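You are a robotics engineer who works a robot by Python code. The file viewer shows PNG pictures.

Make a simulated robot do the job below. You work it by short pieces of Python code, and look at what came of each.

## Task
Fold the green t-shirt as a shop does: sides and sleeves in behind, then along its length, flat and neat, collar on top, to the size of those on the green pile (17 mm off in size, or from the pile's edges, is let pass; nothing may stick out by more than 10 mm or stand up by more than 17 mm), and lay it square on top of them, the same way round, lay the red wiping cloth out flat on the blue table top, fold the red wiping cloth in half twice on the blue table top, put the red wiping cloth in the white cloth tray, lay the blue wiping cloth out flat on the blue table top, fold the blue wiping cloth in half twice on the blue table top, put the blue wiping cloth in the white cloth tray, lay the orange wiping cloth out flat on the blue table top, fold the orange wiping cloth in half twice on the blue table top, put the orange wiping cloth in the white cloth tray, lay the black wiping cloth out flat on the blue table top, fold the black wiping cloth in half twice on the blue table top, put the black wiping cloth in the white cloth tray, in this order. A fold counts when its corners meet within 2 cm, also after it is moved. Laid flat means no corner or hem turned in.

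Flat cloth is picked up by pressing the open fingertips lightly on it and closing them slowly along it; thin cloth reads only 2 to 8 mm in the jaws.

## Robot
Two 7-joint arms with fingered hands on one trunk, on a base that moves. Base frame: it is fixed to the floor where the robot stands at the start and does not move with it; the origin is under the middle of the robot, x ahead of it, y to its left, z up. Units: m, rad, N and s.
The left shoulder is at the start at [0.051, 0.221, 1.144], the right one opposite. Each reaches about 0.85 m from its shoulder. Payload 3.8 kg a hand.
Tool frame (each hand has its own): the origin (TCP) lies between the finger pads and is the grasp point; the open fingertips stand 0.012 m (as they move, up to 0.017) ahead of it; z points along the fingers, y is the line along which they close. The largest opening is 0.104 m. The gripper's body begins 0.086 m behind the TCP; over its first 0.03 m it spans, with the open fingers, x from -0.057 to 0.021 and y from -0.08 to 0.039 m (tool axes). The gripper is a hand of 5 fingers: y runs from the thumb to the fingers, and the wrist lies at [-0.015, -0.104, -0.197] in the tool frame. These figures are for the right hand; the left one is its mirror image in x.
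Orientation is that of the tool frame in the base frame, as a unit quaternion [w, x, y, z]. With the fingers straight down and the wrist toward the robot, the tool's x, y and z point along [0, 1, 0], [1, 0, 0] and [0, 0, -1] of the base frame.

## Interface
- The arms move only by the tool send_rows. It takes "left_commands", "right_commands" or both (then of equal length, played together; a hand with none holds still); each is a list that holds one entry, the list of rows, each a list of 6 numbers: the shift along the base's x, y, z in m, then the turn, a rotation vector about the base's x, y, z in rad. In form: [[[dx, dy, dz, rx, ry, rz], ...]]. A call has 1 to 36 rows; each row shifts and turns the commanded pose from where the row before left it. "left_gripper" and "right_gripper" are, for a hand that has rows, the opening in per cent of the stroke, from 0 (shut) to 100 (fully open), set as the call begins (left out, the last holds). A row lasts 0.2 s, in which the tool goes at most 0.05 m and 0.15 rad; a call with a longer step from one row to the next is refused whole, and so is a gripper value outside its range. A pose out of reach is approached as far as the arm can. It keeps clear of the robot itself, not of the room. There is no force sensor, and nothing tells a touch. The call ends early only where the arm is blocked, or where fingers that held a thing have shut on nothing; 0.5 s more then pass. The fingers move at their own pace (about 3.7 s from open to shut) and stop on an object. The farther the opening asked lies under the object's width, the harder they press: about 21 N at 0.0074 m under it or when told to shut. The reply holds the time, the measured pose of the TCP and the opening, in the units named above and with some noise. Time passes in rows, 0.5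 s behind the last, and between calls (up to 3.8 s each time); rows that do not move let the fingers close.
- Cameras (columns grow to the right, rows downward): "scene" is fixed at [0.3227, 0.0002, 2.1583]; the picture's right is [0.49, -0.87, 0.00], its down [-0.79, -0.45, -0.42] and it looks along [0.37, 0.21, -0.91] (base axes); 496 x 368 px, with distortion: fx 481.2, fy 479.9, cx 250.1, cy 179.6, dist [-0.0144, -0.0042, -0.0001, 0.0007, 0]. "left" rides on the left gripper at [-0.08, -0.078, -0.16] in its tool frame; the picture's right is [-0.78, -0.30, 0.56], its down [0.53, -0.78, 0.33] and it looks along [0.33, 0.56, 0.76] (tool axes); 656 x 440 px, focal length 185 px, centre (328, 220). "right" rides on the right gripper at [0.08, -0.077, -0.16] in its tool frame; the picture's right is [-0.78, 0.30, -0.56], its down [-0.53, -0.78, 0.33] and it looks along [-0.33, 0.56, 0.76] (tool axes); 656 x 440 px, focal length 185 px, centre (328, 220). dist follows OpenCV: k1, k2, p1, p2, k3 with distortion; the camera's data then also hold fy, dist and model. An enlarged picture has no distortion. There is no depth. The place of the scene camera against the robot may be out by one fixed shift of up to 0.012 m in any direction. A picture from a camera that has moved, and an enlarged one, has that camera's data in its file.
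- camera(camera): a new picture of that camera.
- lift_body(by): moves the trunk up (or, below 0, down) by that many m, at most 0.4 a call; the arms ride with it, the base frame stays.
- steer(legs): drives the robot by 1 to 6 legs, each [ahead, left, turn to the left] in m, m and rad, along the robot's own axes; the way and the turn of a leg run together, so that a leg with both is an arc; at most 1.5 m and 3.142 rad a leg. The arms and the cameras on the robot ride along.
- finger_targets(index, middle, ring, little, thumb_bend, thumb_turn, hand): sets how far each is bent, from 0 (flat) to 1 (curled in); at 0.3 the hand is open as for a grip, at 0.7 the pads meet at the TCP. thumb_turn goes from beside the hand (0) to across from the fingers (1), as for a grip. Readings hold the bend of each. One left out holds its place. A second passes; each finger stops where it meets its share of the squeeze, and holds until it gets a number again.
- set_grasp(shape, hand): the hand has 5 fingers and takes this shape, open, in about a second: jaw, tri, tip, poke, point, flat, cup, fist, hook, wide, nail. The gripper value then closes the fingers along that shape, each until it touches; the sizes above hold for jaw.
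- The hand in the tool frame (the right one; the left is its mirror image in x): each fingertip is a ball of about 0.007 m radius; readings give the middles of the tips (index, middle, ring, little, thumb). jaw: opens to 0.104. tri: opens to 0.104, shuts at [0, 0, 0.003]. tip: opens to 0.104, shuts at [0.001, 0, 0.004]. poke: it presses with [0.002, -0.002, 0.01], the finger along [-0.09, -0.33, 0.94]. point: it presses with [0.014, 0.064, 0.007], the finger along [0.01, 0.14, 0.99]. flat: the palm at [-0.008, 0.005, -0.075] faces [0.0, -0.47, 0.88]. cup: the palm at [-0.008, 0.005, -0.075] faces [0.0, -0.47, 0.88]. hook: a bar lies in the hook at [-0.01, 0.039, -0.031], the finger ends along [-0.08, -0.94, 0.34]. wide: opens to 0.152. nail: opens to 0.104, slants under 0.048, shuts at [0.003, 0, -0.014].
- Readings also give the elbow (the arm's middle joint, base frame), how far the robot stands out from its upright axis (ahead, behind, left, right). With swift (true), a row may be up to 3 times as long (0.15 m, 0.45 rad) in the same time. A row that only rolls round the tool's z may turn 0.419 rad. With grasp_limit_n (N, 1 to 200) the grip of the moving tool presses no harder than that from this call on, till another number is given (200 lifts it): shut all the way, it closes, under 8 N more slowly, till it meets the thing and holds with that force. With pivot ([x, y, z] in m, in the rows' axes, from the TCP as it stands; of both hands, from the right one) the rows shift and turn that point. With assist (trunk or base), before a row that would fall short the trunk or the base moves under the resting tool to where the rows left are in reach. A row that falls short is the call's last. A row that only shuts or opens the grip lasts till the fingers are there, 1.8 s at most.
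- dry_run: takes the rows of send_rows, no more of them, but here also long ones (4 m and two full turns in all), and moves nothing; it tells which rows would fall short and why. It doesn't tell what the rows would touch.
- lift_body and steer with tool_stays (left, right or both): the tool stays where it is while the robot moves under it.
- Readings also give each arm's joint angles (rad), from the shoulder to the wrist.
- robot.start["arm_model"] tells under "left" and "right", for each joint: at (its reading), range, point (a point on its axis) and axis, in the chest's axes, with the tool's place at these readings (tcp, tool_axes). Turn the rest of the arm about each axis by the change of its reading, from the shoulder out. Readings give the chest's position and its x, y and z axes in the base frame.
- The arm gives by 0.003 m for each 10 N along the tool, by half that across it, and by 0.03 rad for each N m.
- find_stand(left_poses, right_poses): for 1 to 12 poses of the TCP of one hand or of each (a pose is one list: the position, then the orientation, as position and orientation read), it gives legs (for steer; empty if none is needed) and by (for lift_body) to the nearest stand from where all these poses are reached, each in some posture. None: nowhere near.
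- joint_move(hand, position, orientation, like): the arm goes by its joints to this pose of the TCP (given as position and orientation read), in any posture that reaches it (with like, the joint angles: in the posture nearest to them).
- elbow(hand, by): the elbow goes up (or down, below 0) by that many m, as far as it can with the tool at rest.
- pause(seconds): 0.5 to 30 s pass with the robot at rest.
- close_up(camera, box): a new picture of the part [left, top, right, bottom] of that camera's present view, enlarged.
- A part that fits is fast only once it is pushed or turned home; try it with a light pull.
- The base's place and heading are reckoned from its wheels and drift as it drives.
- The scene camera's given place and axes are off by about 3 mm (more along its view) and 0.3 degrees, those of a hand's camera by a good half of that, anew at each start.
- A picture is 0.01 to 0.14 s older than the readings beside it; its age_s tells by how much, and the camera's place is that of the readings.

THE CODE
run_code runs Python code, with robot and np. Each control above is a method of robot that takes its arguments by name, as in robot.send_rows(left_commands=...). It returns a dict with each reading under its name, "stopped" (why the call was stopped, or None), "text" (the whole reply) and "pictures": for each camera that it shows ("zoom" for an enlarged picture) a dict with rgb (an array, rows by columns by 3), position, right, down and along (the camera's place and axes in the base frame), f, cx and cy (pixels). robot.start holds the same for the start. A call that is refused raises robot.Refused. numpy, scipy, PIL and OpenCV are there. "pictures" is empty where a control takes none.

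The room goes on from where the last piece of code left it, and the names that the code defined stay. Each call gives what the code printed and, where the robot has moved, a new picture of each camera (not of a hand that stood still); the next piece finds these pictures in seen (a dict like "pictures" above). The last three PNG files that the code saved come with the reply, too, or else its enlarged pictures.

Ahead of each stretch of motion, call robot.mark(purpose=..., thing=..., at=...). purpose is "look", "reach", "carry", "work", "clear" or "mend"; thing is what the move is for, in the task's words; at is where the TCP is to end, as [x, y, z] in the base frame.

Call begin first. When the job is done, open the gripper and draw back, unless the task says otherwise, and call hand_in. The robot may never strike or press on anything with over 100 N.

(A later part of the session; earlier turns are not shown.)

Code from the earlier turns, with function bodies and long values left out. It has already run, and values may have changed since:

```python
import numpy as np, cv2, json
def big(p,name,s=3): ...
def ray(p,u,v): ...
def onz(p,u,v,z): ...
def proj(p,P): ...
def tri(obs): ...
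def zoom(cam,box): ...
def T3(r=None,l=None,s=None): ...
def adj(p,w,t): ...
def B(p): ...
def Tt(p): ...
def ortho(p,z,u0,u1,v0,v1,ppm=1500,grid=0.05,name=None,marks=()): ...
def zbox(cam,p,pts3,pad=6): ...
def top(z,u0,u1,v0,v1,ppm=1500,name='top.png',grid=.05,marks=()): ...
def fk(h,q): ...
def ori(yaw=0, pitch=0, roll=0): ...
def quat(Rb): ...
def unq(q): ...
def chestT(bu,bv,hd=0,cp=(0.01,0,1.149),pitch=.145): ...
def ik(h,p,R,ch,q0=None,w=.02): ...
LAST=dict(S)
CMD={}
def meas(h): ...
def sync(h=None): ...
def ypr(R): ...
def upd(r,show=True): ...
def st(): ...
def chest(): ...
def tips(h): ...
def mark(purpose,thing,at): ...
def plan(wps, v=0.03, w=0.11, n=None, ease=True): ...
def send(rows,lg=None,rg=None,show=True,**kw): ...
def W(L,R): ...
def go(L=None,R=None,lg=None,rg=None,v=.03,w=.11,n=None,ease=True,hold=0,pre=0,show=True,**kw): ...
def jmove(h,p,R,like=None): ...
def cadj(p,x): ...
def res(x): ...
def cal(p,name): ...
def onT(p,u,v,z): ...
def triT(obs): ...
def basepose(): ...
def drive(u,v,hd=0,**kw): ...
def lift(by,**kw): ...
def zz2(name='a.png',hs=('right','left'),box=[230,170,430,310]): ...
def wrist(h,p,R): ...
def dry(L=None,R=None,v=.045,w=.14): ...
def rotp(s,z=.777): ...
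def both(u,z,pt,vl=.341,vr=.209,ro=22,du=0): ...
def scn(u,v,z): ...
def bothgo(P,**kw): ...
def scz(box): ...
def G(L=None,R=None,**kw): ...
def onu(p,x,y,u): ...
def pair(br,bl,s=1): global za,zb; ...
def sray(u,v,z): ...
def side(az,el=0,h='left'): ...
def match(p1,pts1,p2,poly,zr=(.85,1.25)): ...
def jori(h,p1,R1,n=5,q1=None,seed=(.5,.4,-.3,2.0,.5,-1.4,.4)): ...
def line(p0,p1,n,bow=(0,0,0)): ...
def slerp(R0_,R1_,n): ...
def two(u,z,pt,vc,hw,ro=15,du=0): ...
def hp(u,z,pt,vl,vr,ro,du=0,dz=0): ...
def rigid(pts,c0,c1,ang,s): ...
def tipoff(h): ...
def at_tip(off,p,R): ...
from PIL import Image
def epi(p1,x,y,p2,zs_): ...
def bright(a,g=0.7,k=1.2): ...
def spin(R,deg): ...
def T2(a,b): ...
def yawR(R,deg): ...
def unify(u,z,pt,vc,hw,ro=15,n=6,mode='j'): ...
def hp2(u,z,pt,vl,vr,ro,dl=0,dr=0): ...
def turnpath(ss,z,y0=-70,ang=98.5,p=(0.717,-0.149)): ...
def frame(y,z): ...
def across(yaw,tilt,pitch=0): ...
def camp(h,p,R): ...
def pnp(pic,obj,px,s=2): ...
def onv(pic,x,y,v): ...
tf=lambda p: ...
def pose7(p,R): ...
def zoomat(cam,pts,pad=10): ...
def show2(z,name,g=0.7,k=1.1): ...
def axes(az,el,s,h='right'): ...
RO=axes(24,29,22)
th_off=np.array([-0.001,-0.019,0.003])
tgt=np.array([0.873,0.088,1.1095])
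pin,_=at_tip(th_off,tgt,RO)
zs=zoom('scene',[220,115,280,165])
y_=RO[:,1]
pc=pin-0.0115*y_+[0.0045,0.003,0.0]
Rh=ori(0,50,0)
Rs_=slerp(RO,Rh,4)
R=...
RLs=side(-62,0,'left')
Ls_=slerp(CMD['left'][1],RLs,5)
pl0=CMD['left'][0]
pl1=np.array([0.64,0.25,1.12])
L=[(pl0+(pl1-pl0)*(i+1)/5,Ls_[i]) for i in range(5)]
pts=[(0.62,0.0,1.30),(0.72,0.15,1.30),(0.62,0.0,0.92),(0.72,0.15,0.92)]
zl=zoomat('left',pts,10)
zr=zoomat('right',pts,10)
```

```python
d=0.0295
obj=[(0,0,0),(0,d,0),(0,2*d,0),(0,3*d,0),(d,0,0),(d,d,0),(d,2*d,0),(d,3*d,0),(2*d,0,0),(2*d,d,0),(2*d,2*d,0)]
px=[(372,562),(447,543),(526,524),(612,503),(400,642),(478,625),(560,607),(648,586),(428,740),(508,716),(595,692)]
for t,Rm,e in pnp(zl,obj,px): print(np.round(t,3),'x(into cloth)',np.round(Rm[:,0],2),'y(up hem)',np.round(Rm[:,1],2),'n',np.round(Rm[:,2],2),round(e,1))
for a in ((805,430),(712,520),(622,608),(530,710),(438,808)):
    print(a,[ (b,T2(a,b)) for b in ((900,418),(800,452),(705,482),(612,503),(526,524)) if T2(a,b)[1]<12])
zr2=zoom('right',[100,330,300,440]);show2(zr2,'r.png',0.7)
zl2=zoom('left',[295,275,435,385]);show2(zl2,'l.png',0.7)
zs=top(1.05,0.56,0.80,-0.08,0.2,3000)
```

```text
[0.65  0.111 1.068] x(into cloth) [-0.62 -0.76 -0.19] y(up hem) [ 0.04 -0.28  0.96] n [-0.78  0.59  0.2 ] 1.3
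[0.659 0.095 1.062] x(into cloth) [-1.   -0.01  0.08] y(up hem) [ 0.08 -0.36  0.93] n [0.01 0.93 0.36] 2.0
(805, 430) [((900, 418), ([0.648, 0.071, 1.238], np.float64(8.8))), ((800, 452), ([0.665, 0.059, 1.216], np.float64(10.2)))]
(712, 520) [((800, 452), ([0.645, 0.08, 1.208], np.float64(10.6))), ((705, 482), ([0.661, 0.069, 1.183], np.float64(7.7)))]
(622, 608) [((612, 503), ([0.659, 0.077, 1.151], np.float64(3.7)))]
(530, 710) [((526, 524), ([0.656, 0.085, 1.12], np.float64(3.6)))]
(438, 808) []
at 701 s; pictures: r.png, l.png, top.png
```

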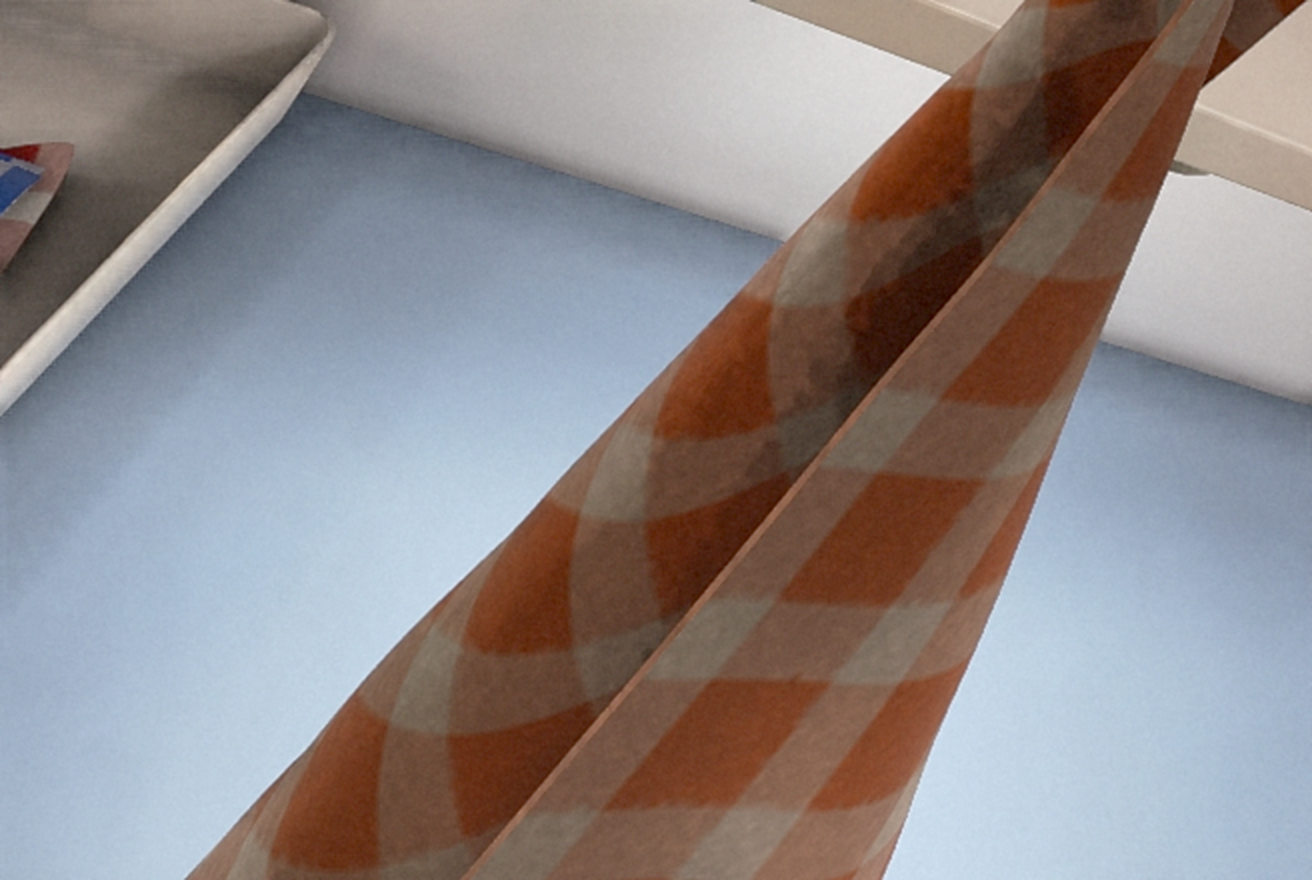

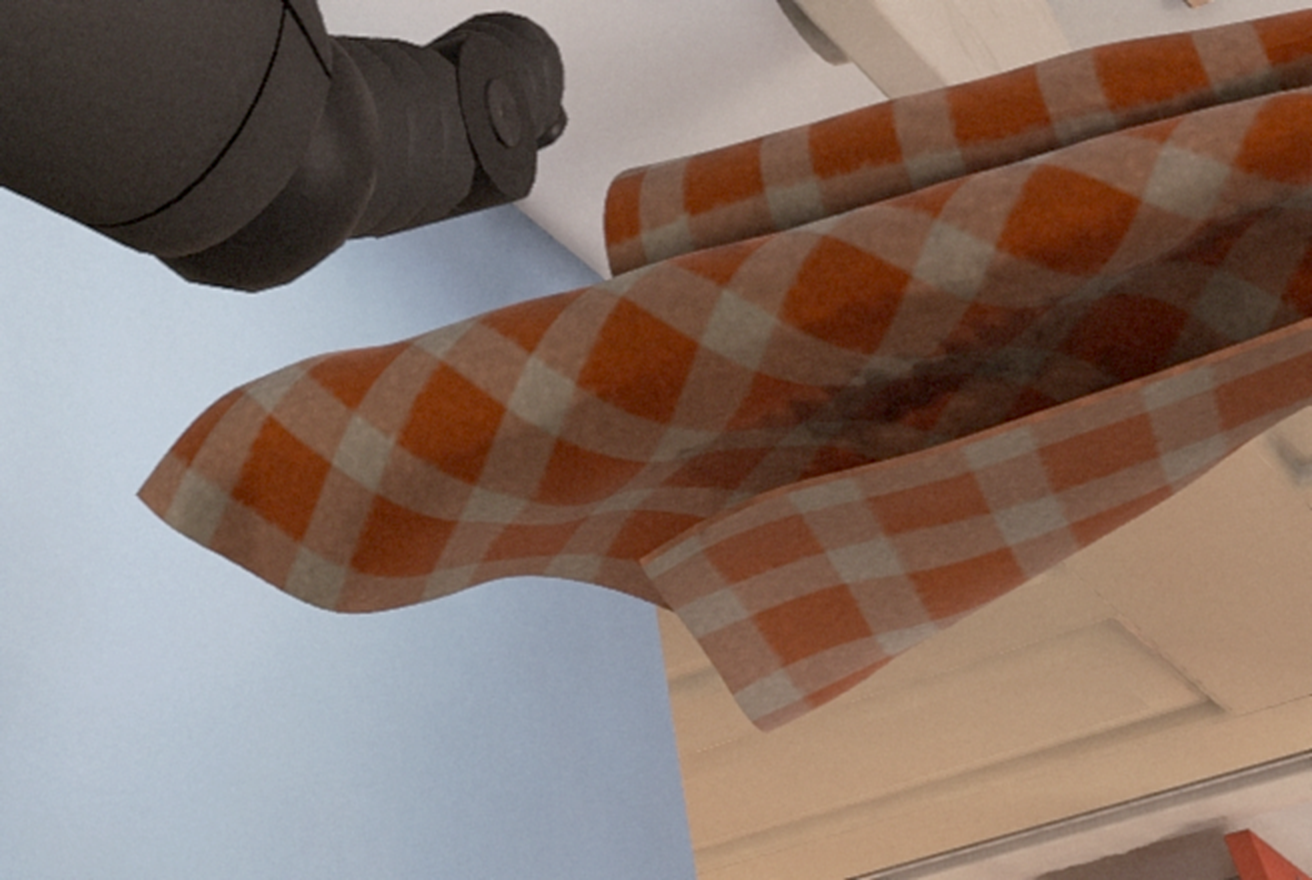

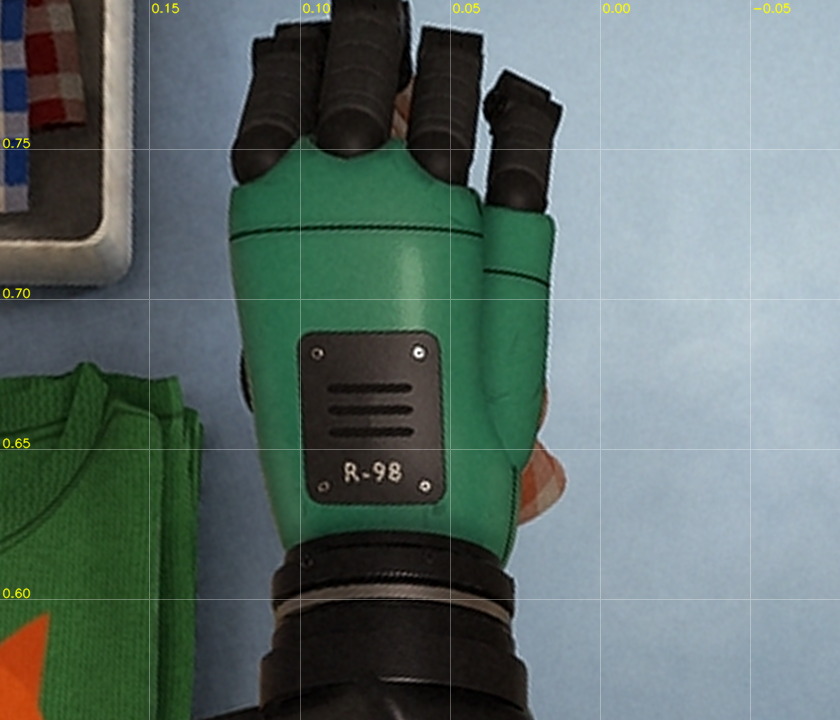

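```python
zl=zoom('left',[300,240,550,400]);show2(zl,'l.png',0.7)
zr=zoom('right',[100,240,350,440]);show2(zr,'r.png',0.7)
obj=[(0,0,0),(0,d,0),(0,2*d,0),(0,3*d,0),(d,0,0),(d,d,0),(d,2*d,0),(d,3*d,0),(2*d,0,0),(2*d,d,0)]
px=[(662,562),(825,497),(1003,447),(1183,390),(712,612),(862,560),(1030,520),(1195,462),(772,695),(905,640)]
for t,Rm,e in pnp(zl2,obj,px): print(np.round(t,3),'x(into cloth)',np.round(Rm[:,0],2),'y(up hem)',np.round(Rm[:,1],2),'n',np.round(Rm[:,2],2),round(e,1))
for a in ((1045,235),(875,432),(705,640),(545,845)):
    for b in ((825,497),(1003,447),(1183,390)):
        X,e=triT([(zr2,a[0]/2,a[1]/2),(zl2,b[0]/2,b[1]/2)])
        if np.abs(e).max()<25: print(a,b,np.round(X,3),np.round(np.abs(e).max(),1))
```

```text
[0.62  0.109 1.068] x(into cloth) [ 0.03 -0.97 -0.25] y(up hem) [ 0.1  -0.25  0.96] n [-0.99 -0.05  0.09] 3.3
[0.634 0.083 1.06 ] x(into cloth) [-0.71  0.62  0.34] y(up hem) [ 0.14 -0.34  0.93] n [0.69 0.7  0.15] 9.3
(875, 432) (1183, 390) [0.646 0.06  1.152] 22.7
(705, 640) (1003, 447) [0.643 0.065 1.118] 15.5
(705, 640) (1183, 390) [0.629 0.076 1.15 ] 23.8
(545, 845) (825, 497) [0.642 0.068 1.083] 7.8
at 701 s; pictures: l.png, r.png
```

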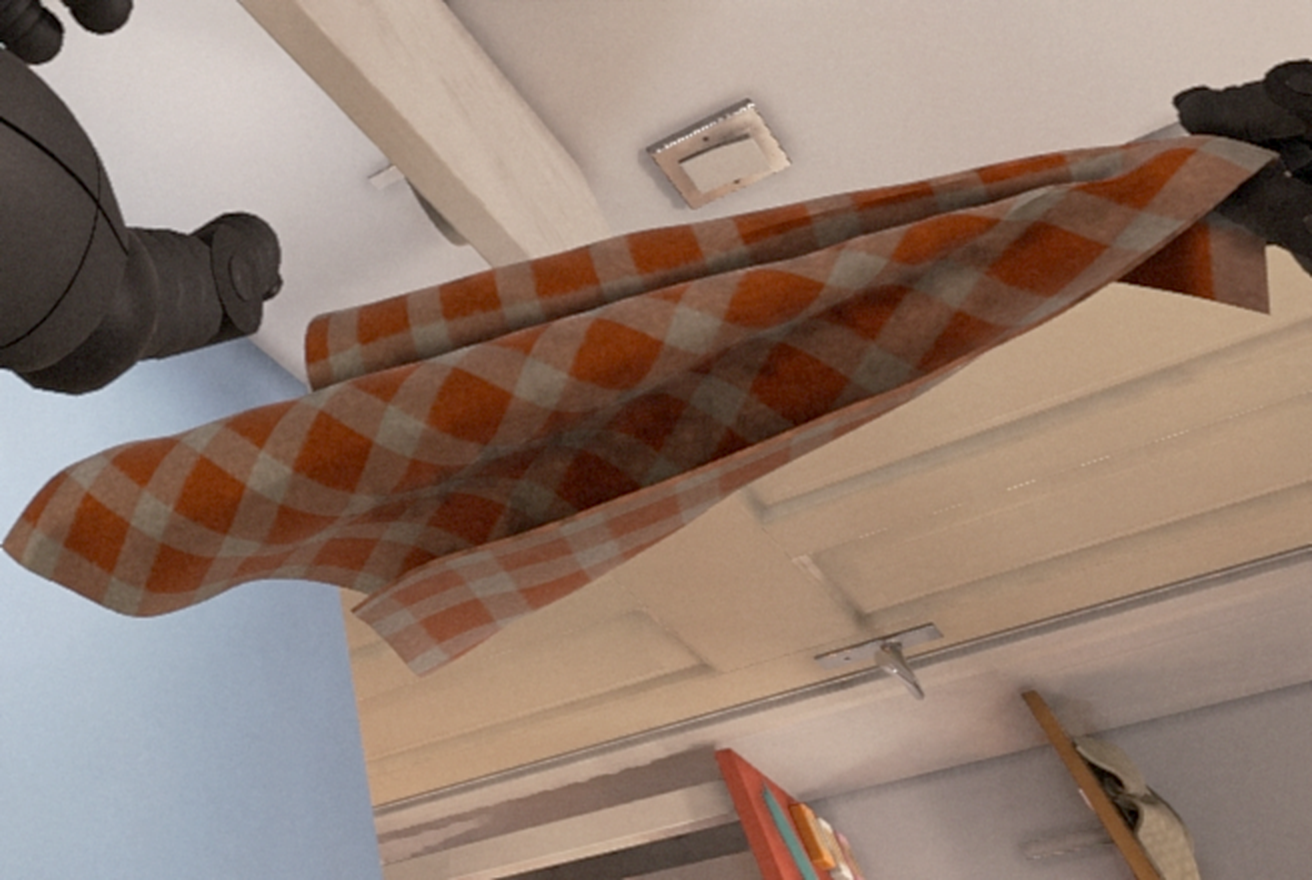

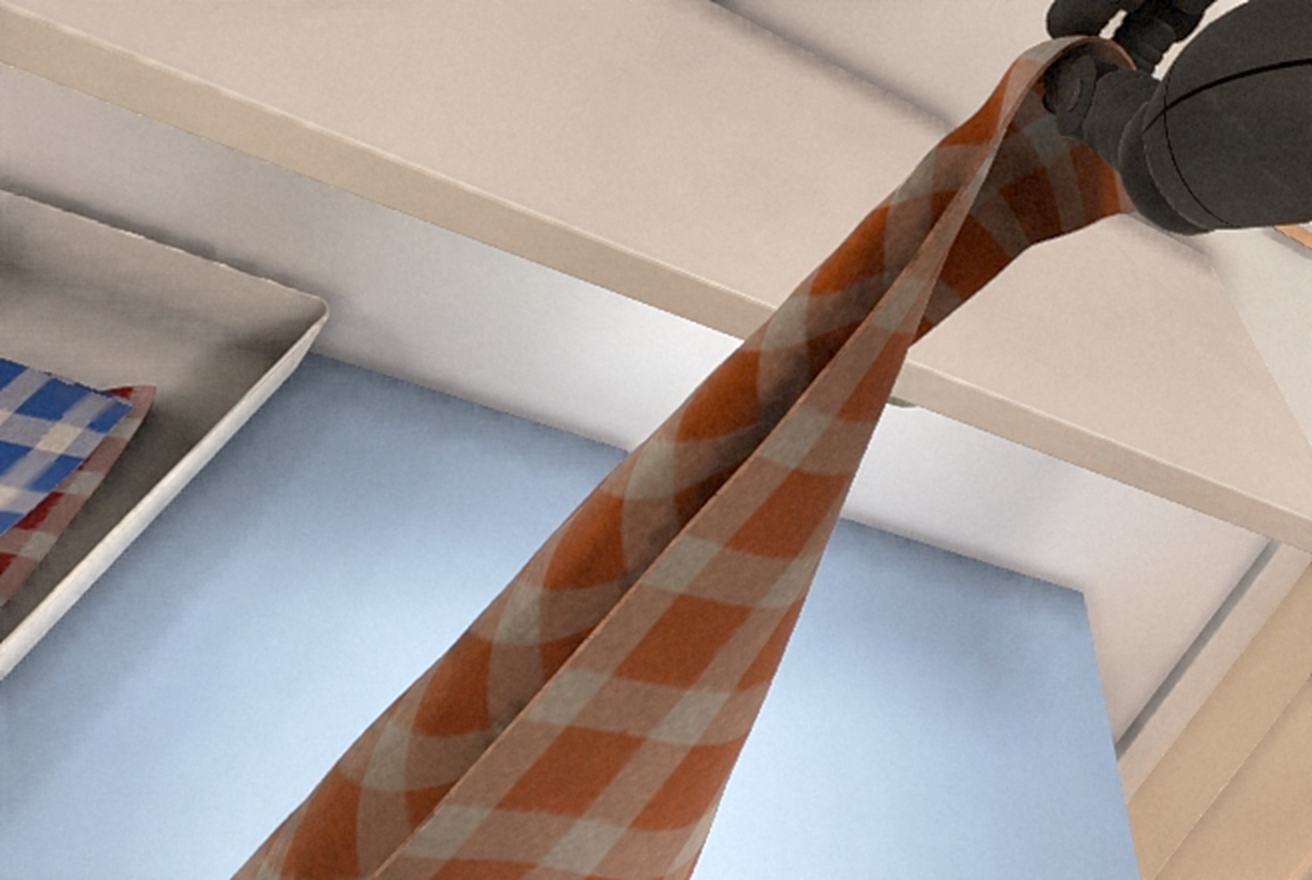

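```python
for a,b in (((900,305),(1020,322)),((785,437),(915,385)),((675,565),(795,440)),((562,695),(685,487)),((440,835),(570,530)),((440,835),(455,568)),((562,695),(570,530))):
    print(a,b,T2(a,b))
zl3=zoom('left',[300,240,550,400]); print(np.abs(zl3['rgb'].astype(int)-zl['rgb']).mean())
zl=zoom('left',[355,315,475,400]);show2(zl,'l.png',0.6)
zr=zoom('right',[140,370,260,440]);show2(zr,'r.png',0.6)
```

```text
(900, 305) (1020, 322) ([0.644, 0.063, 1.235], np.float64(1.1))
(785, 437) (915, 385) ([0.635, 0.07, 1.207], np.float64(0.6))
(675, 565) (795, 440) ([0.631, 0.074, 1.178], np.float64(2.5))
(562, 695) (685, 487) ([0.627, 0.079, 1.15], np.float64(2.6))
(440, 835) (570, 530) ([0.624, 0.083, 1.12], np.float64(1.6))
(440, 835) (455, 568) ([0.635, 0.076, 1.087], np.float64(29.8))
(562, 695) (570, 530) ([0.638, 0.07, 1.12], np.float64(30.9))
3.98640059127864
at 701 s; pictures: l.png, r.png
```

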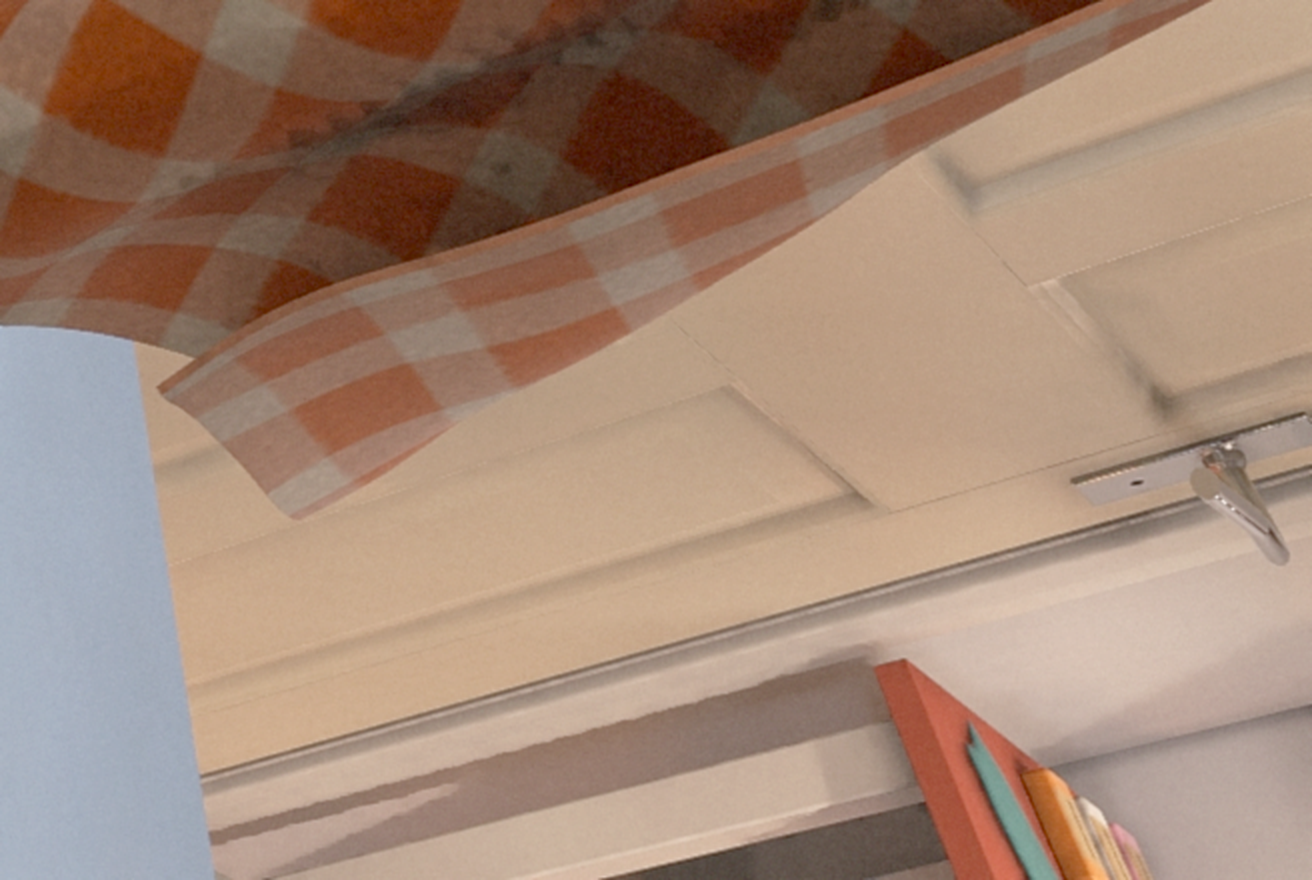

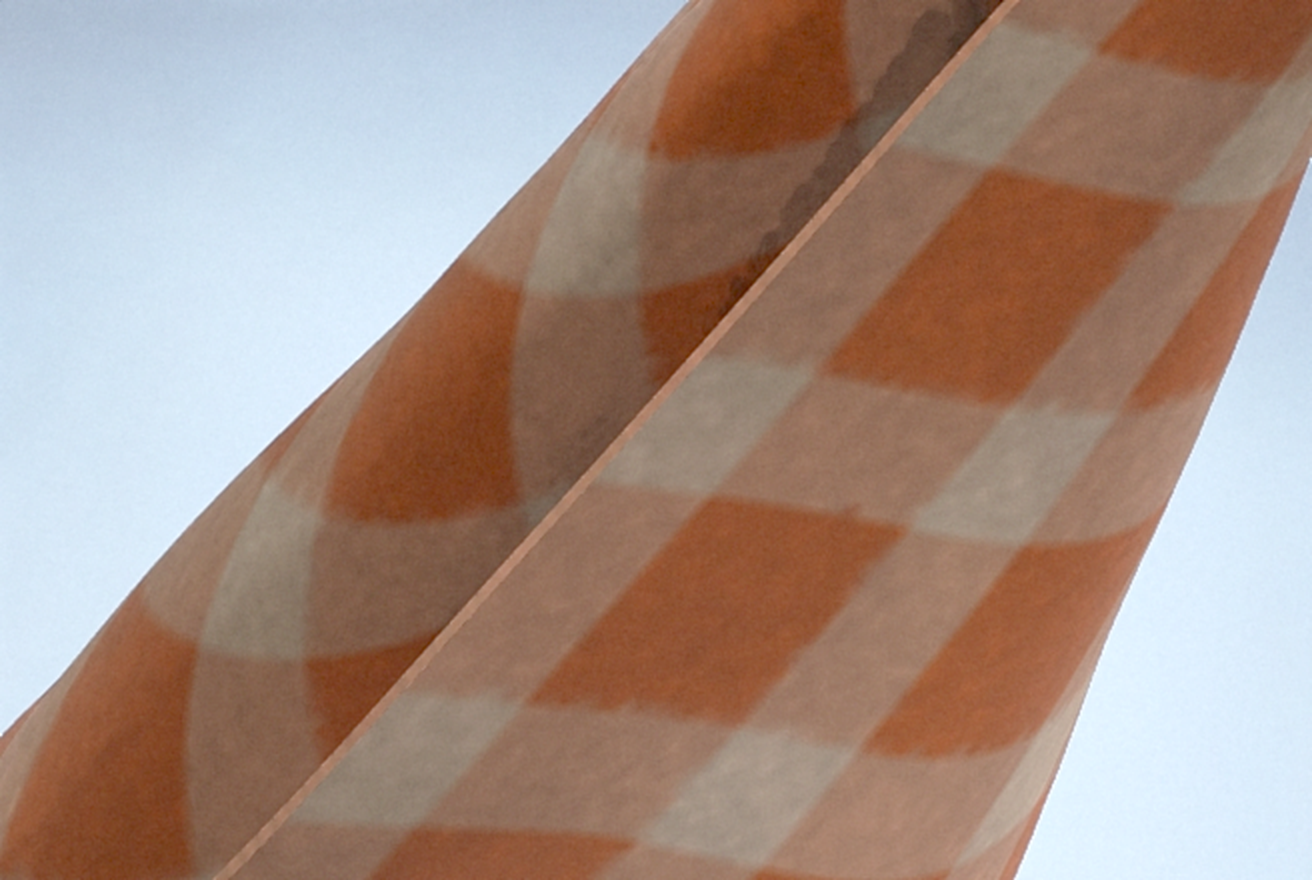

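```python
print(T2((410,760),(610,222)),T2((765,790),(640,272)))
RLg=side(-80,4,'left'); pgl=np.array([0.621,0.074,1.086])
mark('reach','orange wiping cloth',pgl)
G(L=[(pgl-0.09*RLg[:,2],RLg),(pgl-0.04*RLg[:,2],RLg),(pgl,RLg)],v=0.022,lg=30,show=False)
print(np.round(tips('left'),3))
zl=zoom('left',[290,190,450,350]);show2(zl,'l.png',0.6)
zr=zoom('right',[100,320,300,440]);show2(zr,'r.png',0.6)
```

```text
([0.624, 0.083, 1.122], np.float64(1.5)) ([0.629, 0.055, 1.116], np.float64(4.2))
dry ok
[[0.643 0.074 1.094]
 [0.645 0.073 1.078]
 [0.644 0.076 1.06 ]
 [0.644 0.087 1.045]
 [0.598 0.066 1.088]]
at 705 s; pictures: scene, left, l.png, r.png
```

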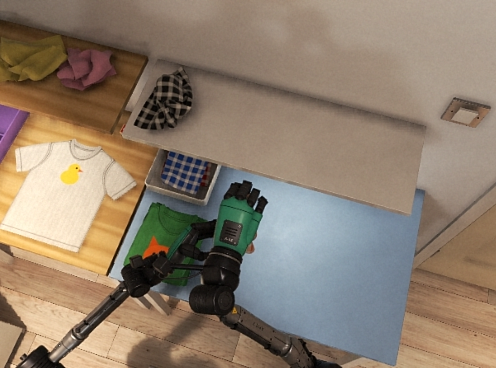

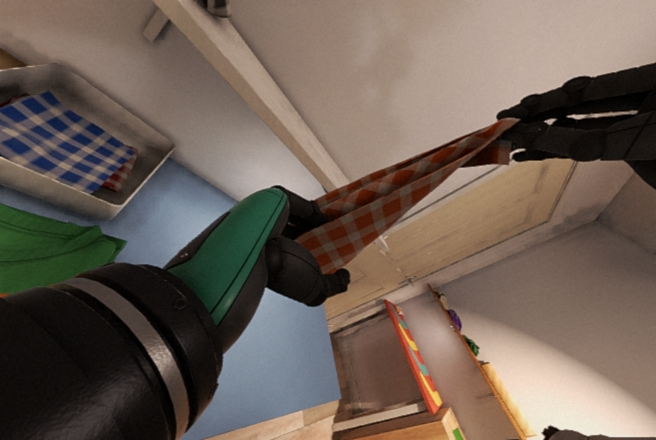

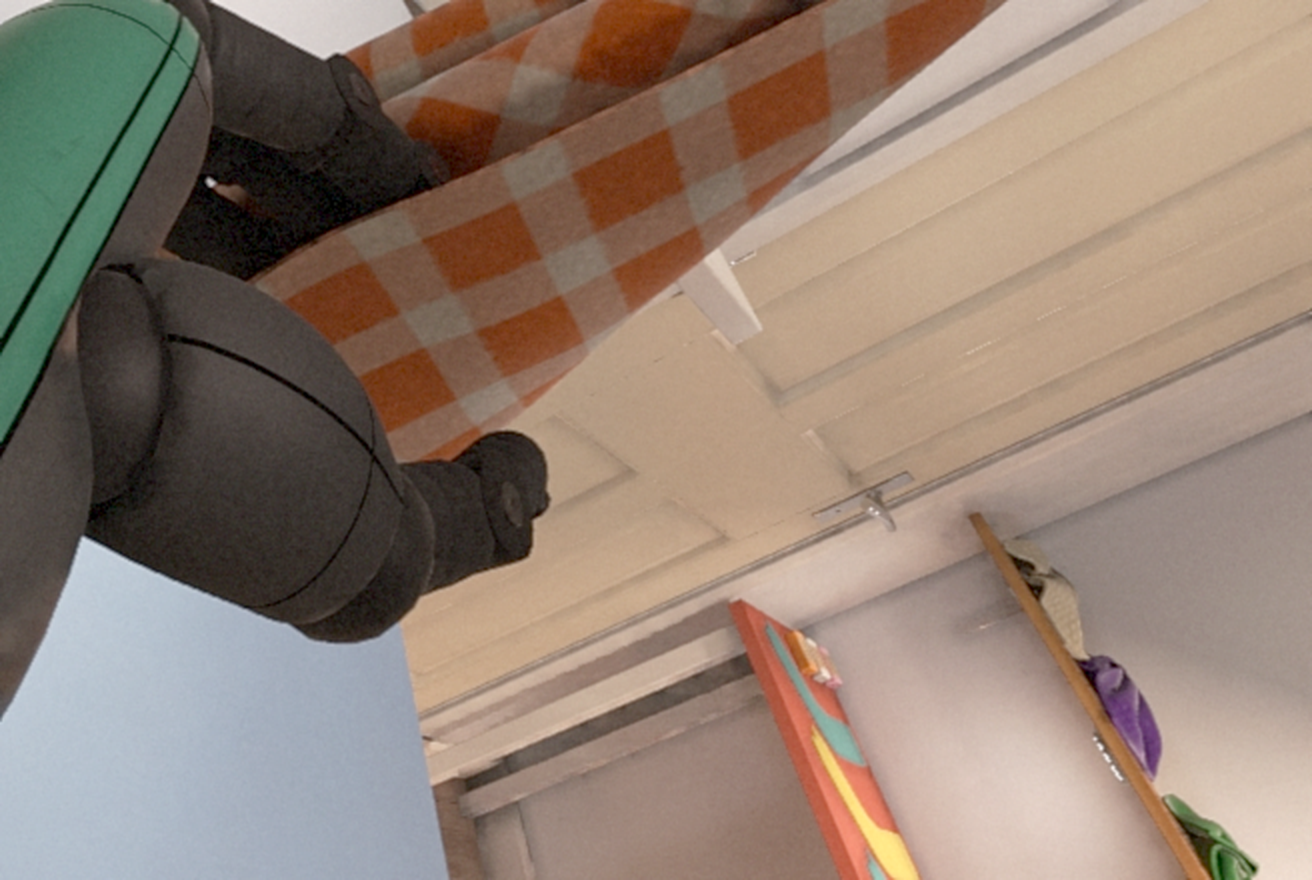

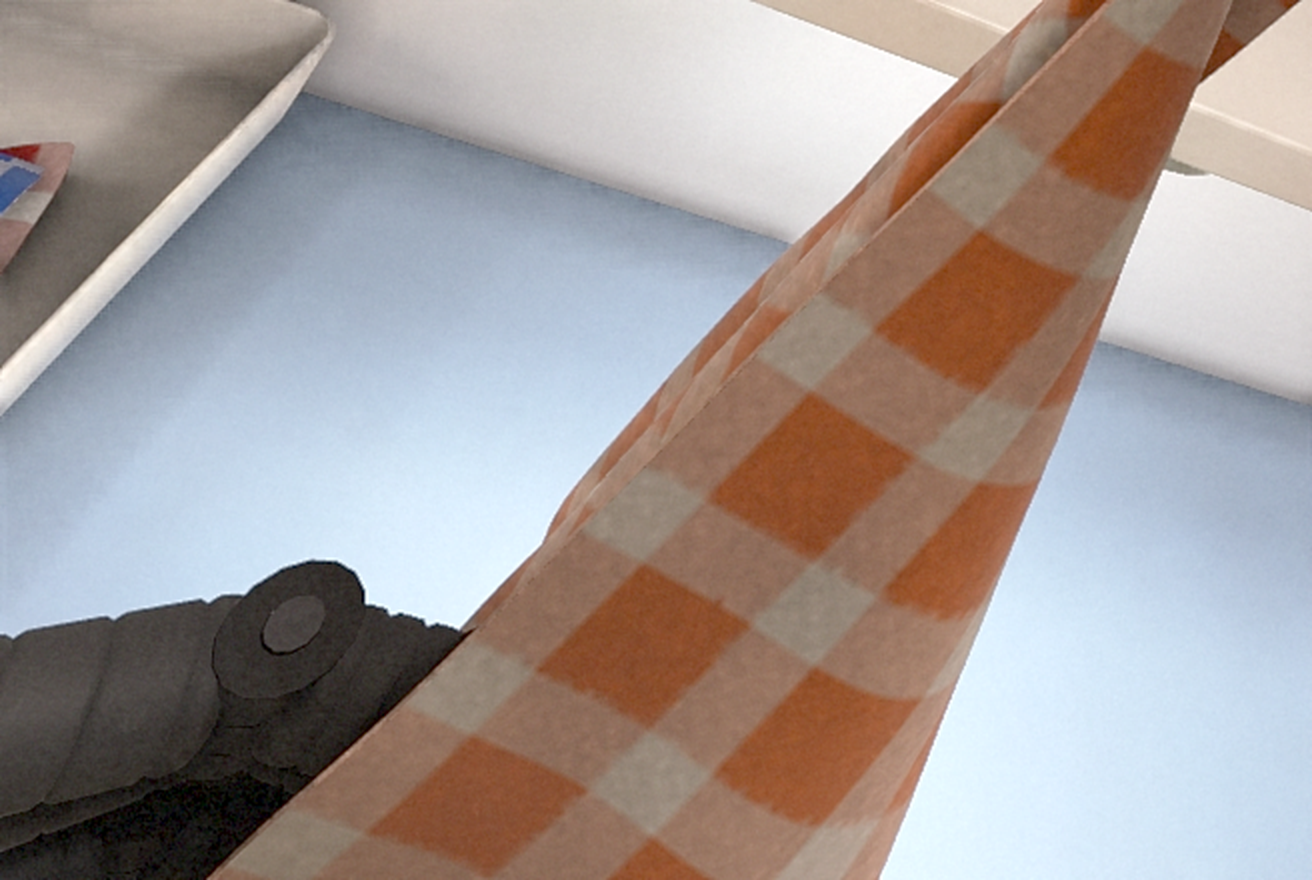

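```python
print(T2((475,688),(535,170)),T2((300,850),(380,235)),T2((652,783),(575,262)))
go(L=[(pgl+[0.005,0.002,-0.002],RLg)],lg=0,n=2,ease=False,hold=6)
print(np.round(tips('left'),3))
zl=zoom('left',[290,190,450,350]);show2(zl,'l.png',0.6)
```

```text
([0.634, 0.092, 1.122], np.float64(1.3)) ([0.634, 0.098, 1.093], np.float64(1.4)) ([0.632, 0.066, 1.116], np.float64(0.9))
l [0.626 0.076 1.085] [ 10.2  -0.2 -93.8] err [-0.4 -0.3  1. ] w 0.0 elb [0.232 0.421 0.941] q [ 0.34  0.26 -0.51  1.94  0.7  -0.41  1.34]
r [0.67  0.05  1.292] [ 0.3 50.2 -0. ] err [ 0.1 -0.5  1.6] w 0.0025 elb [ 0.389 -0.196  1.109] q [ 1.18  0.46 -0.67  2.11  0.06 -1.5   0.79]
[[0.629 0.073 1.092]
 [0.626 0.071 1.075]
 [0.626 0.073 1.057]
 [0.626 0.084 1.042]
 [0.618 0.071 1.085]]
at 707 s; pictures: scene, left, l.png
```

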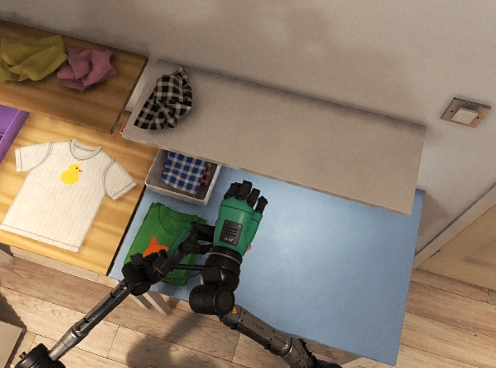

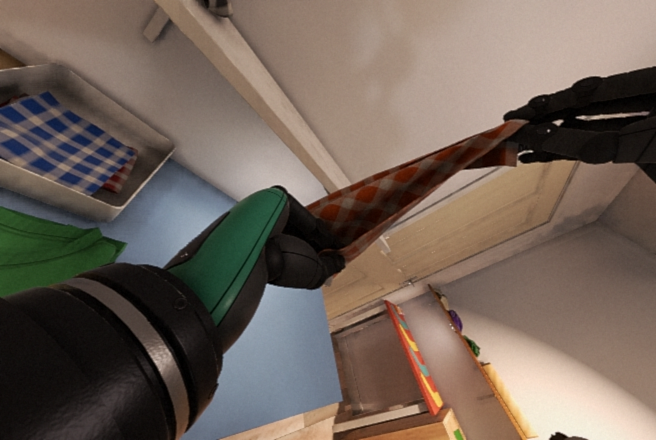

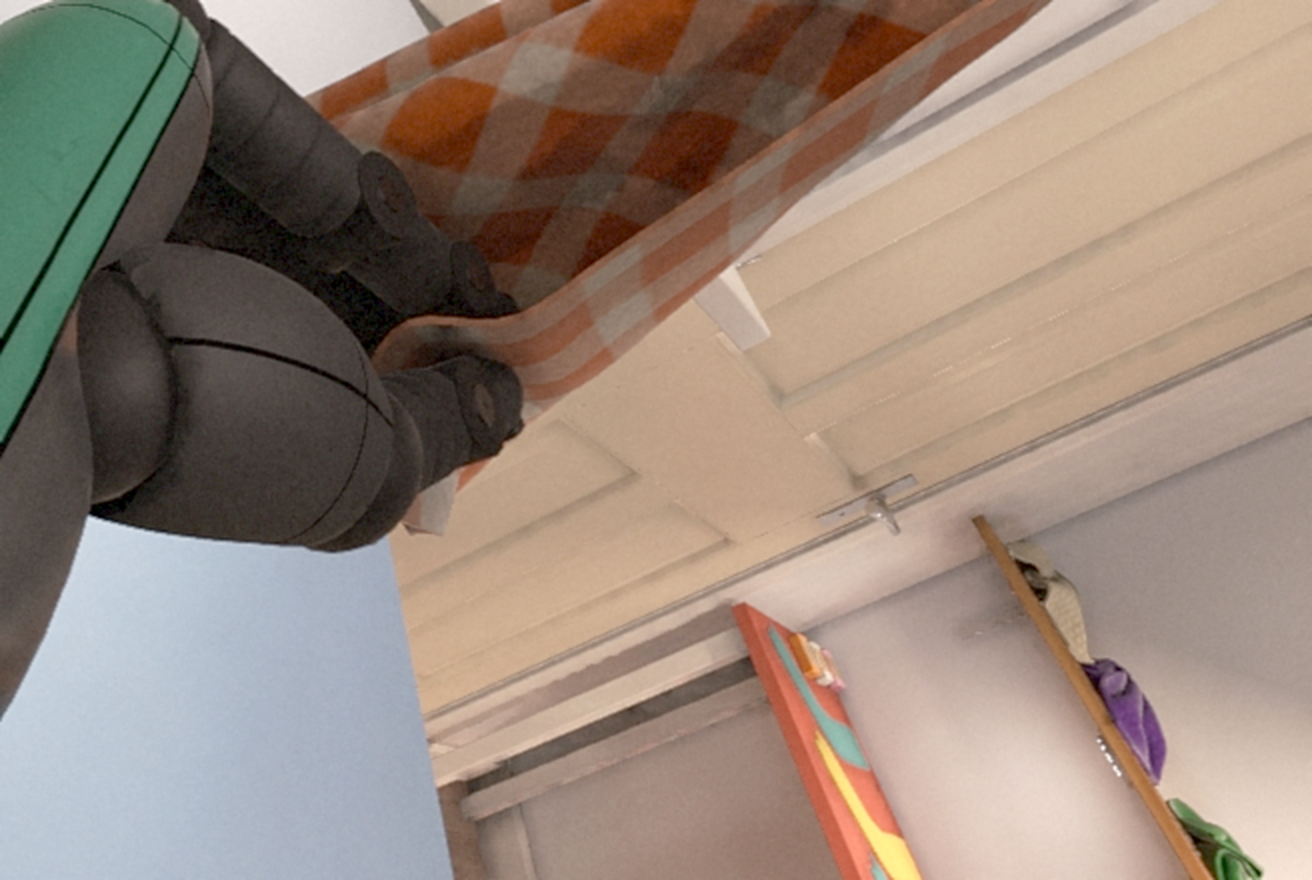

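```python
Lu,Ru=unify(0.60,1.11,20,0.125,0.104,ro=15,n=6,mode='s')
mark('carry','orange wiping cloth',Lu[-1][0])
G(Lu,Ru,v=0.03,w=0.12)
r_=robot.camera(camera='right')['pictures']['right']; l_=robot.camera(camera='left')['pictures']['left']
Image.fromarray(np.hstack([bright(l_['rgb'],0.75,1.1),bright(r_['rgb'],0.8,1.1)])).save('a.png')
```

```text
dry ok
l [0.6   0.229 1.112] [  0.1  20.1 -14.9] err [-0.5 -0.4  1.6] w 0.0 elb [0.316 0.536 1.065] q [ 0.87  0.71 -0.62  2.29  0.54 -1.48  1.02]
r [0.6   0.02  1.111] [-0.  20.2 15. ] err [ 0.4 -1.4  0.9] w 0.0025 elb [ 0.301 -0.251  1.033] q [ 0.7   0.65 -0.41  2.31  0.52 -1.52  0.87]
at 711 s; pictures: scene, right, left, a.png
```

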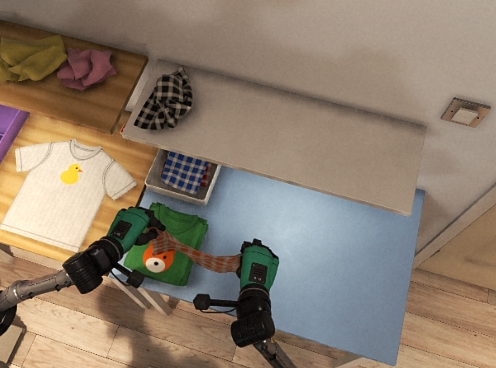

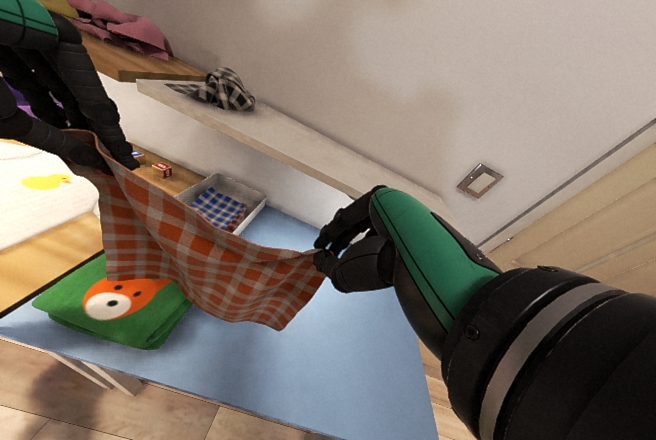

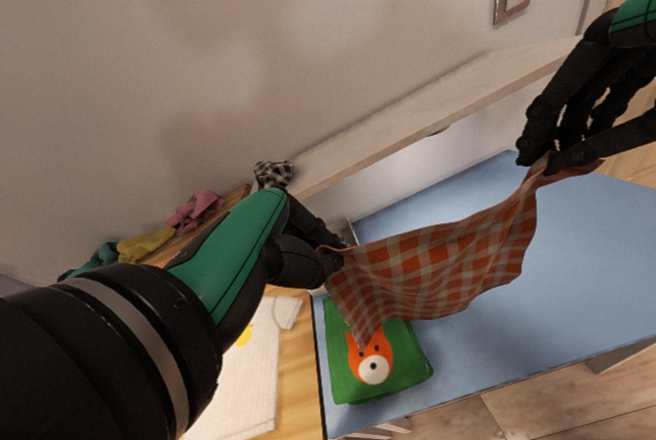

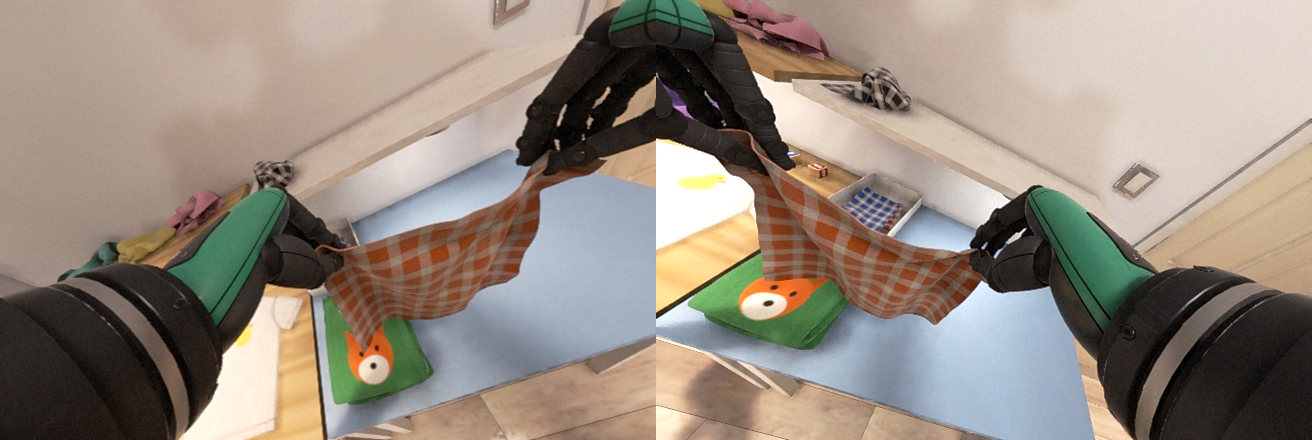

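```python
mark('carry','orange wiping cloth',(0.47,-0.015,0.99))
drive(-0.035,-0.135,0)
lift(-0.11)
print(LAST['left_opening'] if 'left_opening' in LAST else '')
zr=zoom('right',[40,100,380,400]);show2(zr,'r.png',0.75)
zl=zoom('left',[280,110,620,400]);show2(zl,'l.png',0.7)
```

```text
l [ 0.467 -0.04   1.111] [ -0.1  20.  -15.1] err [0. 0. 0.] w 0.0 elb [0.183 0.268 1.065] q [ 0.87  0.71 -0.62  2.29  0.54 -1.48  1.02]
r [ 0.467 -0.249  1.111] [-0.2 20.2 14.8] err [0. 0. 0.] w 0.0025 elb [ 0.166 -0.52   1.033] q [ 0.7   0.65 -0.41  2.31  0.52 -1.52  0.87]
base [-0.027 -0.13   0.003] [0.53, 0.38, 0.47, 0.46]
l [ 0.465 -0.041  1.003] [ -0.3  20.2 -15.1] err [0. 0. 0.] w 0.0 elb [0.212 0.223 0.896] q [ 0.83  0.52 -0.43  2.41  0.44 -1.68  0.87]
r [ 0.465 -0.251  1.003] [-0.2 20.3 14.9] err [0. 0. 0.] w 0.0025 elb [ 0.196 -0.494  0.887] q [ 0.75  0.53 -0.3   2.44  0.48 -1.67  0.79]
[-0.001 -0.132  1.099] [ 0.979  0.003 -0.205] [-0.175, 0.281]
at 717 s; pictures: scene, right, left, r.png, l.png
```

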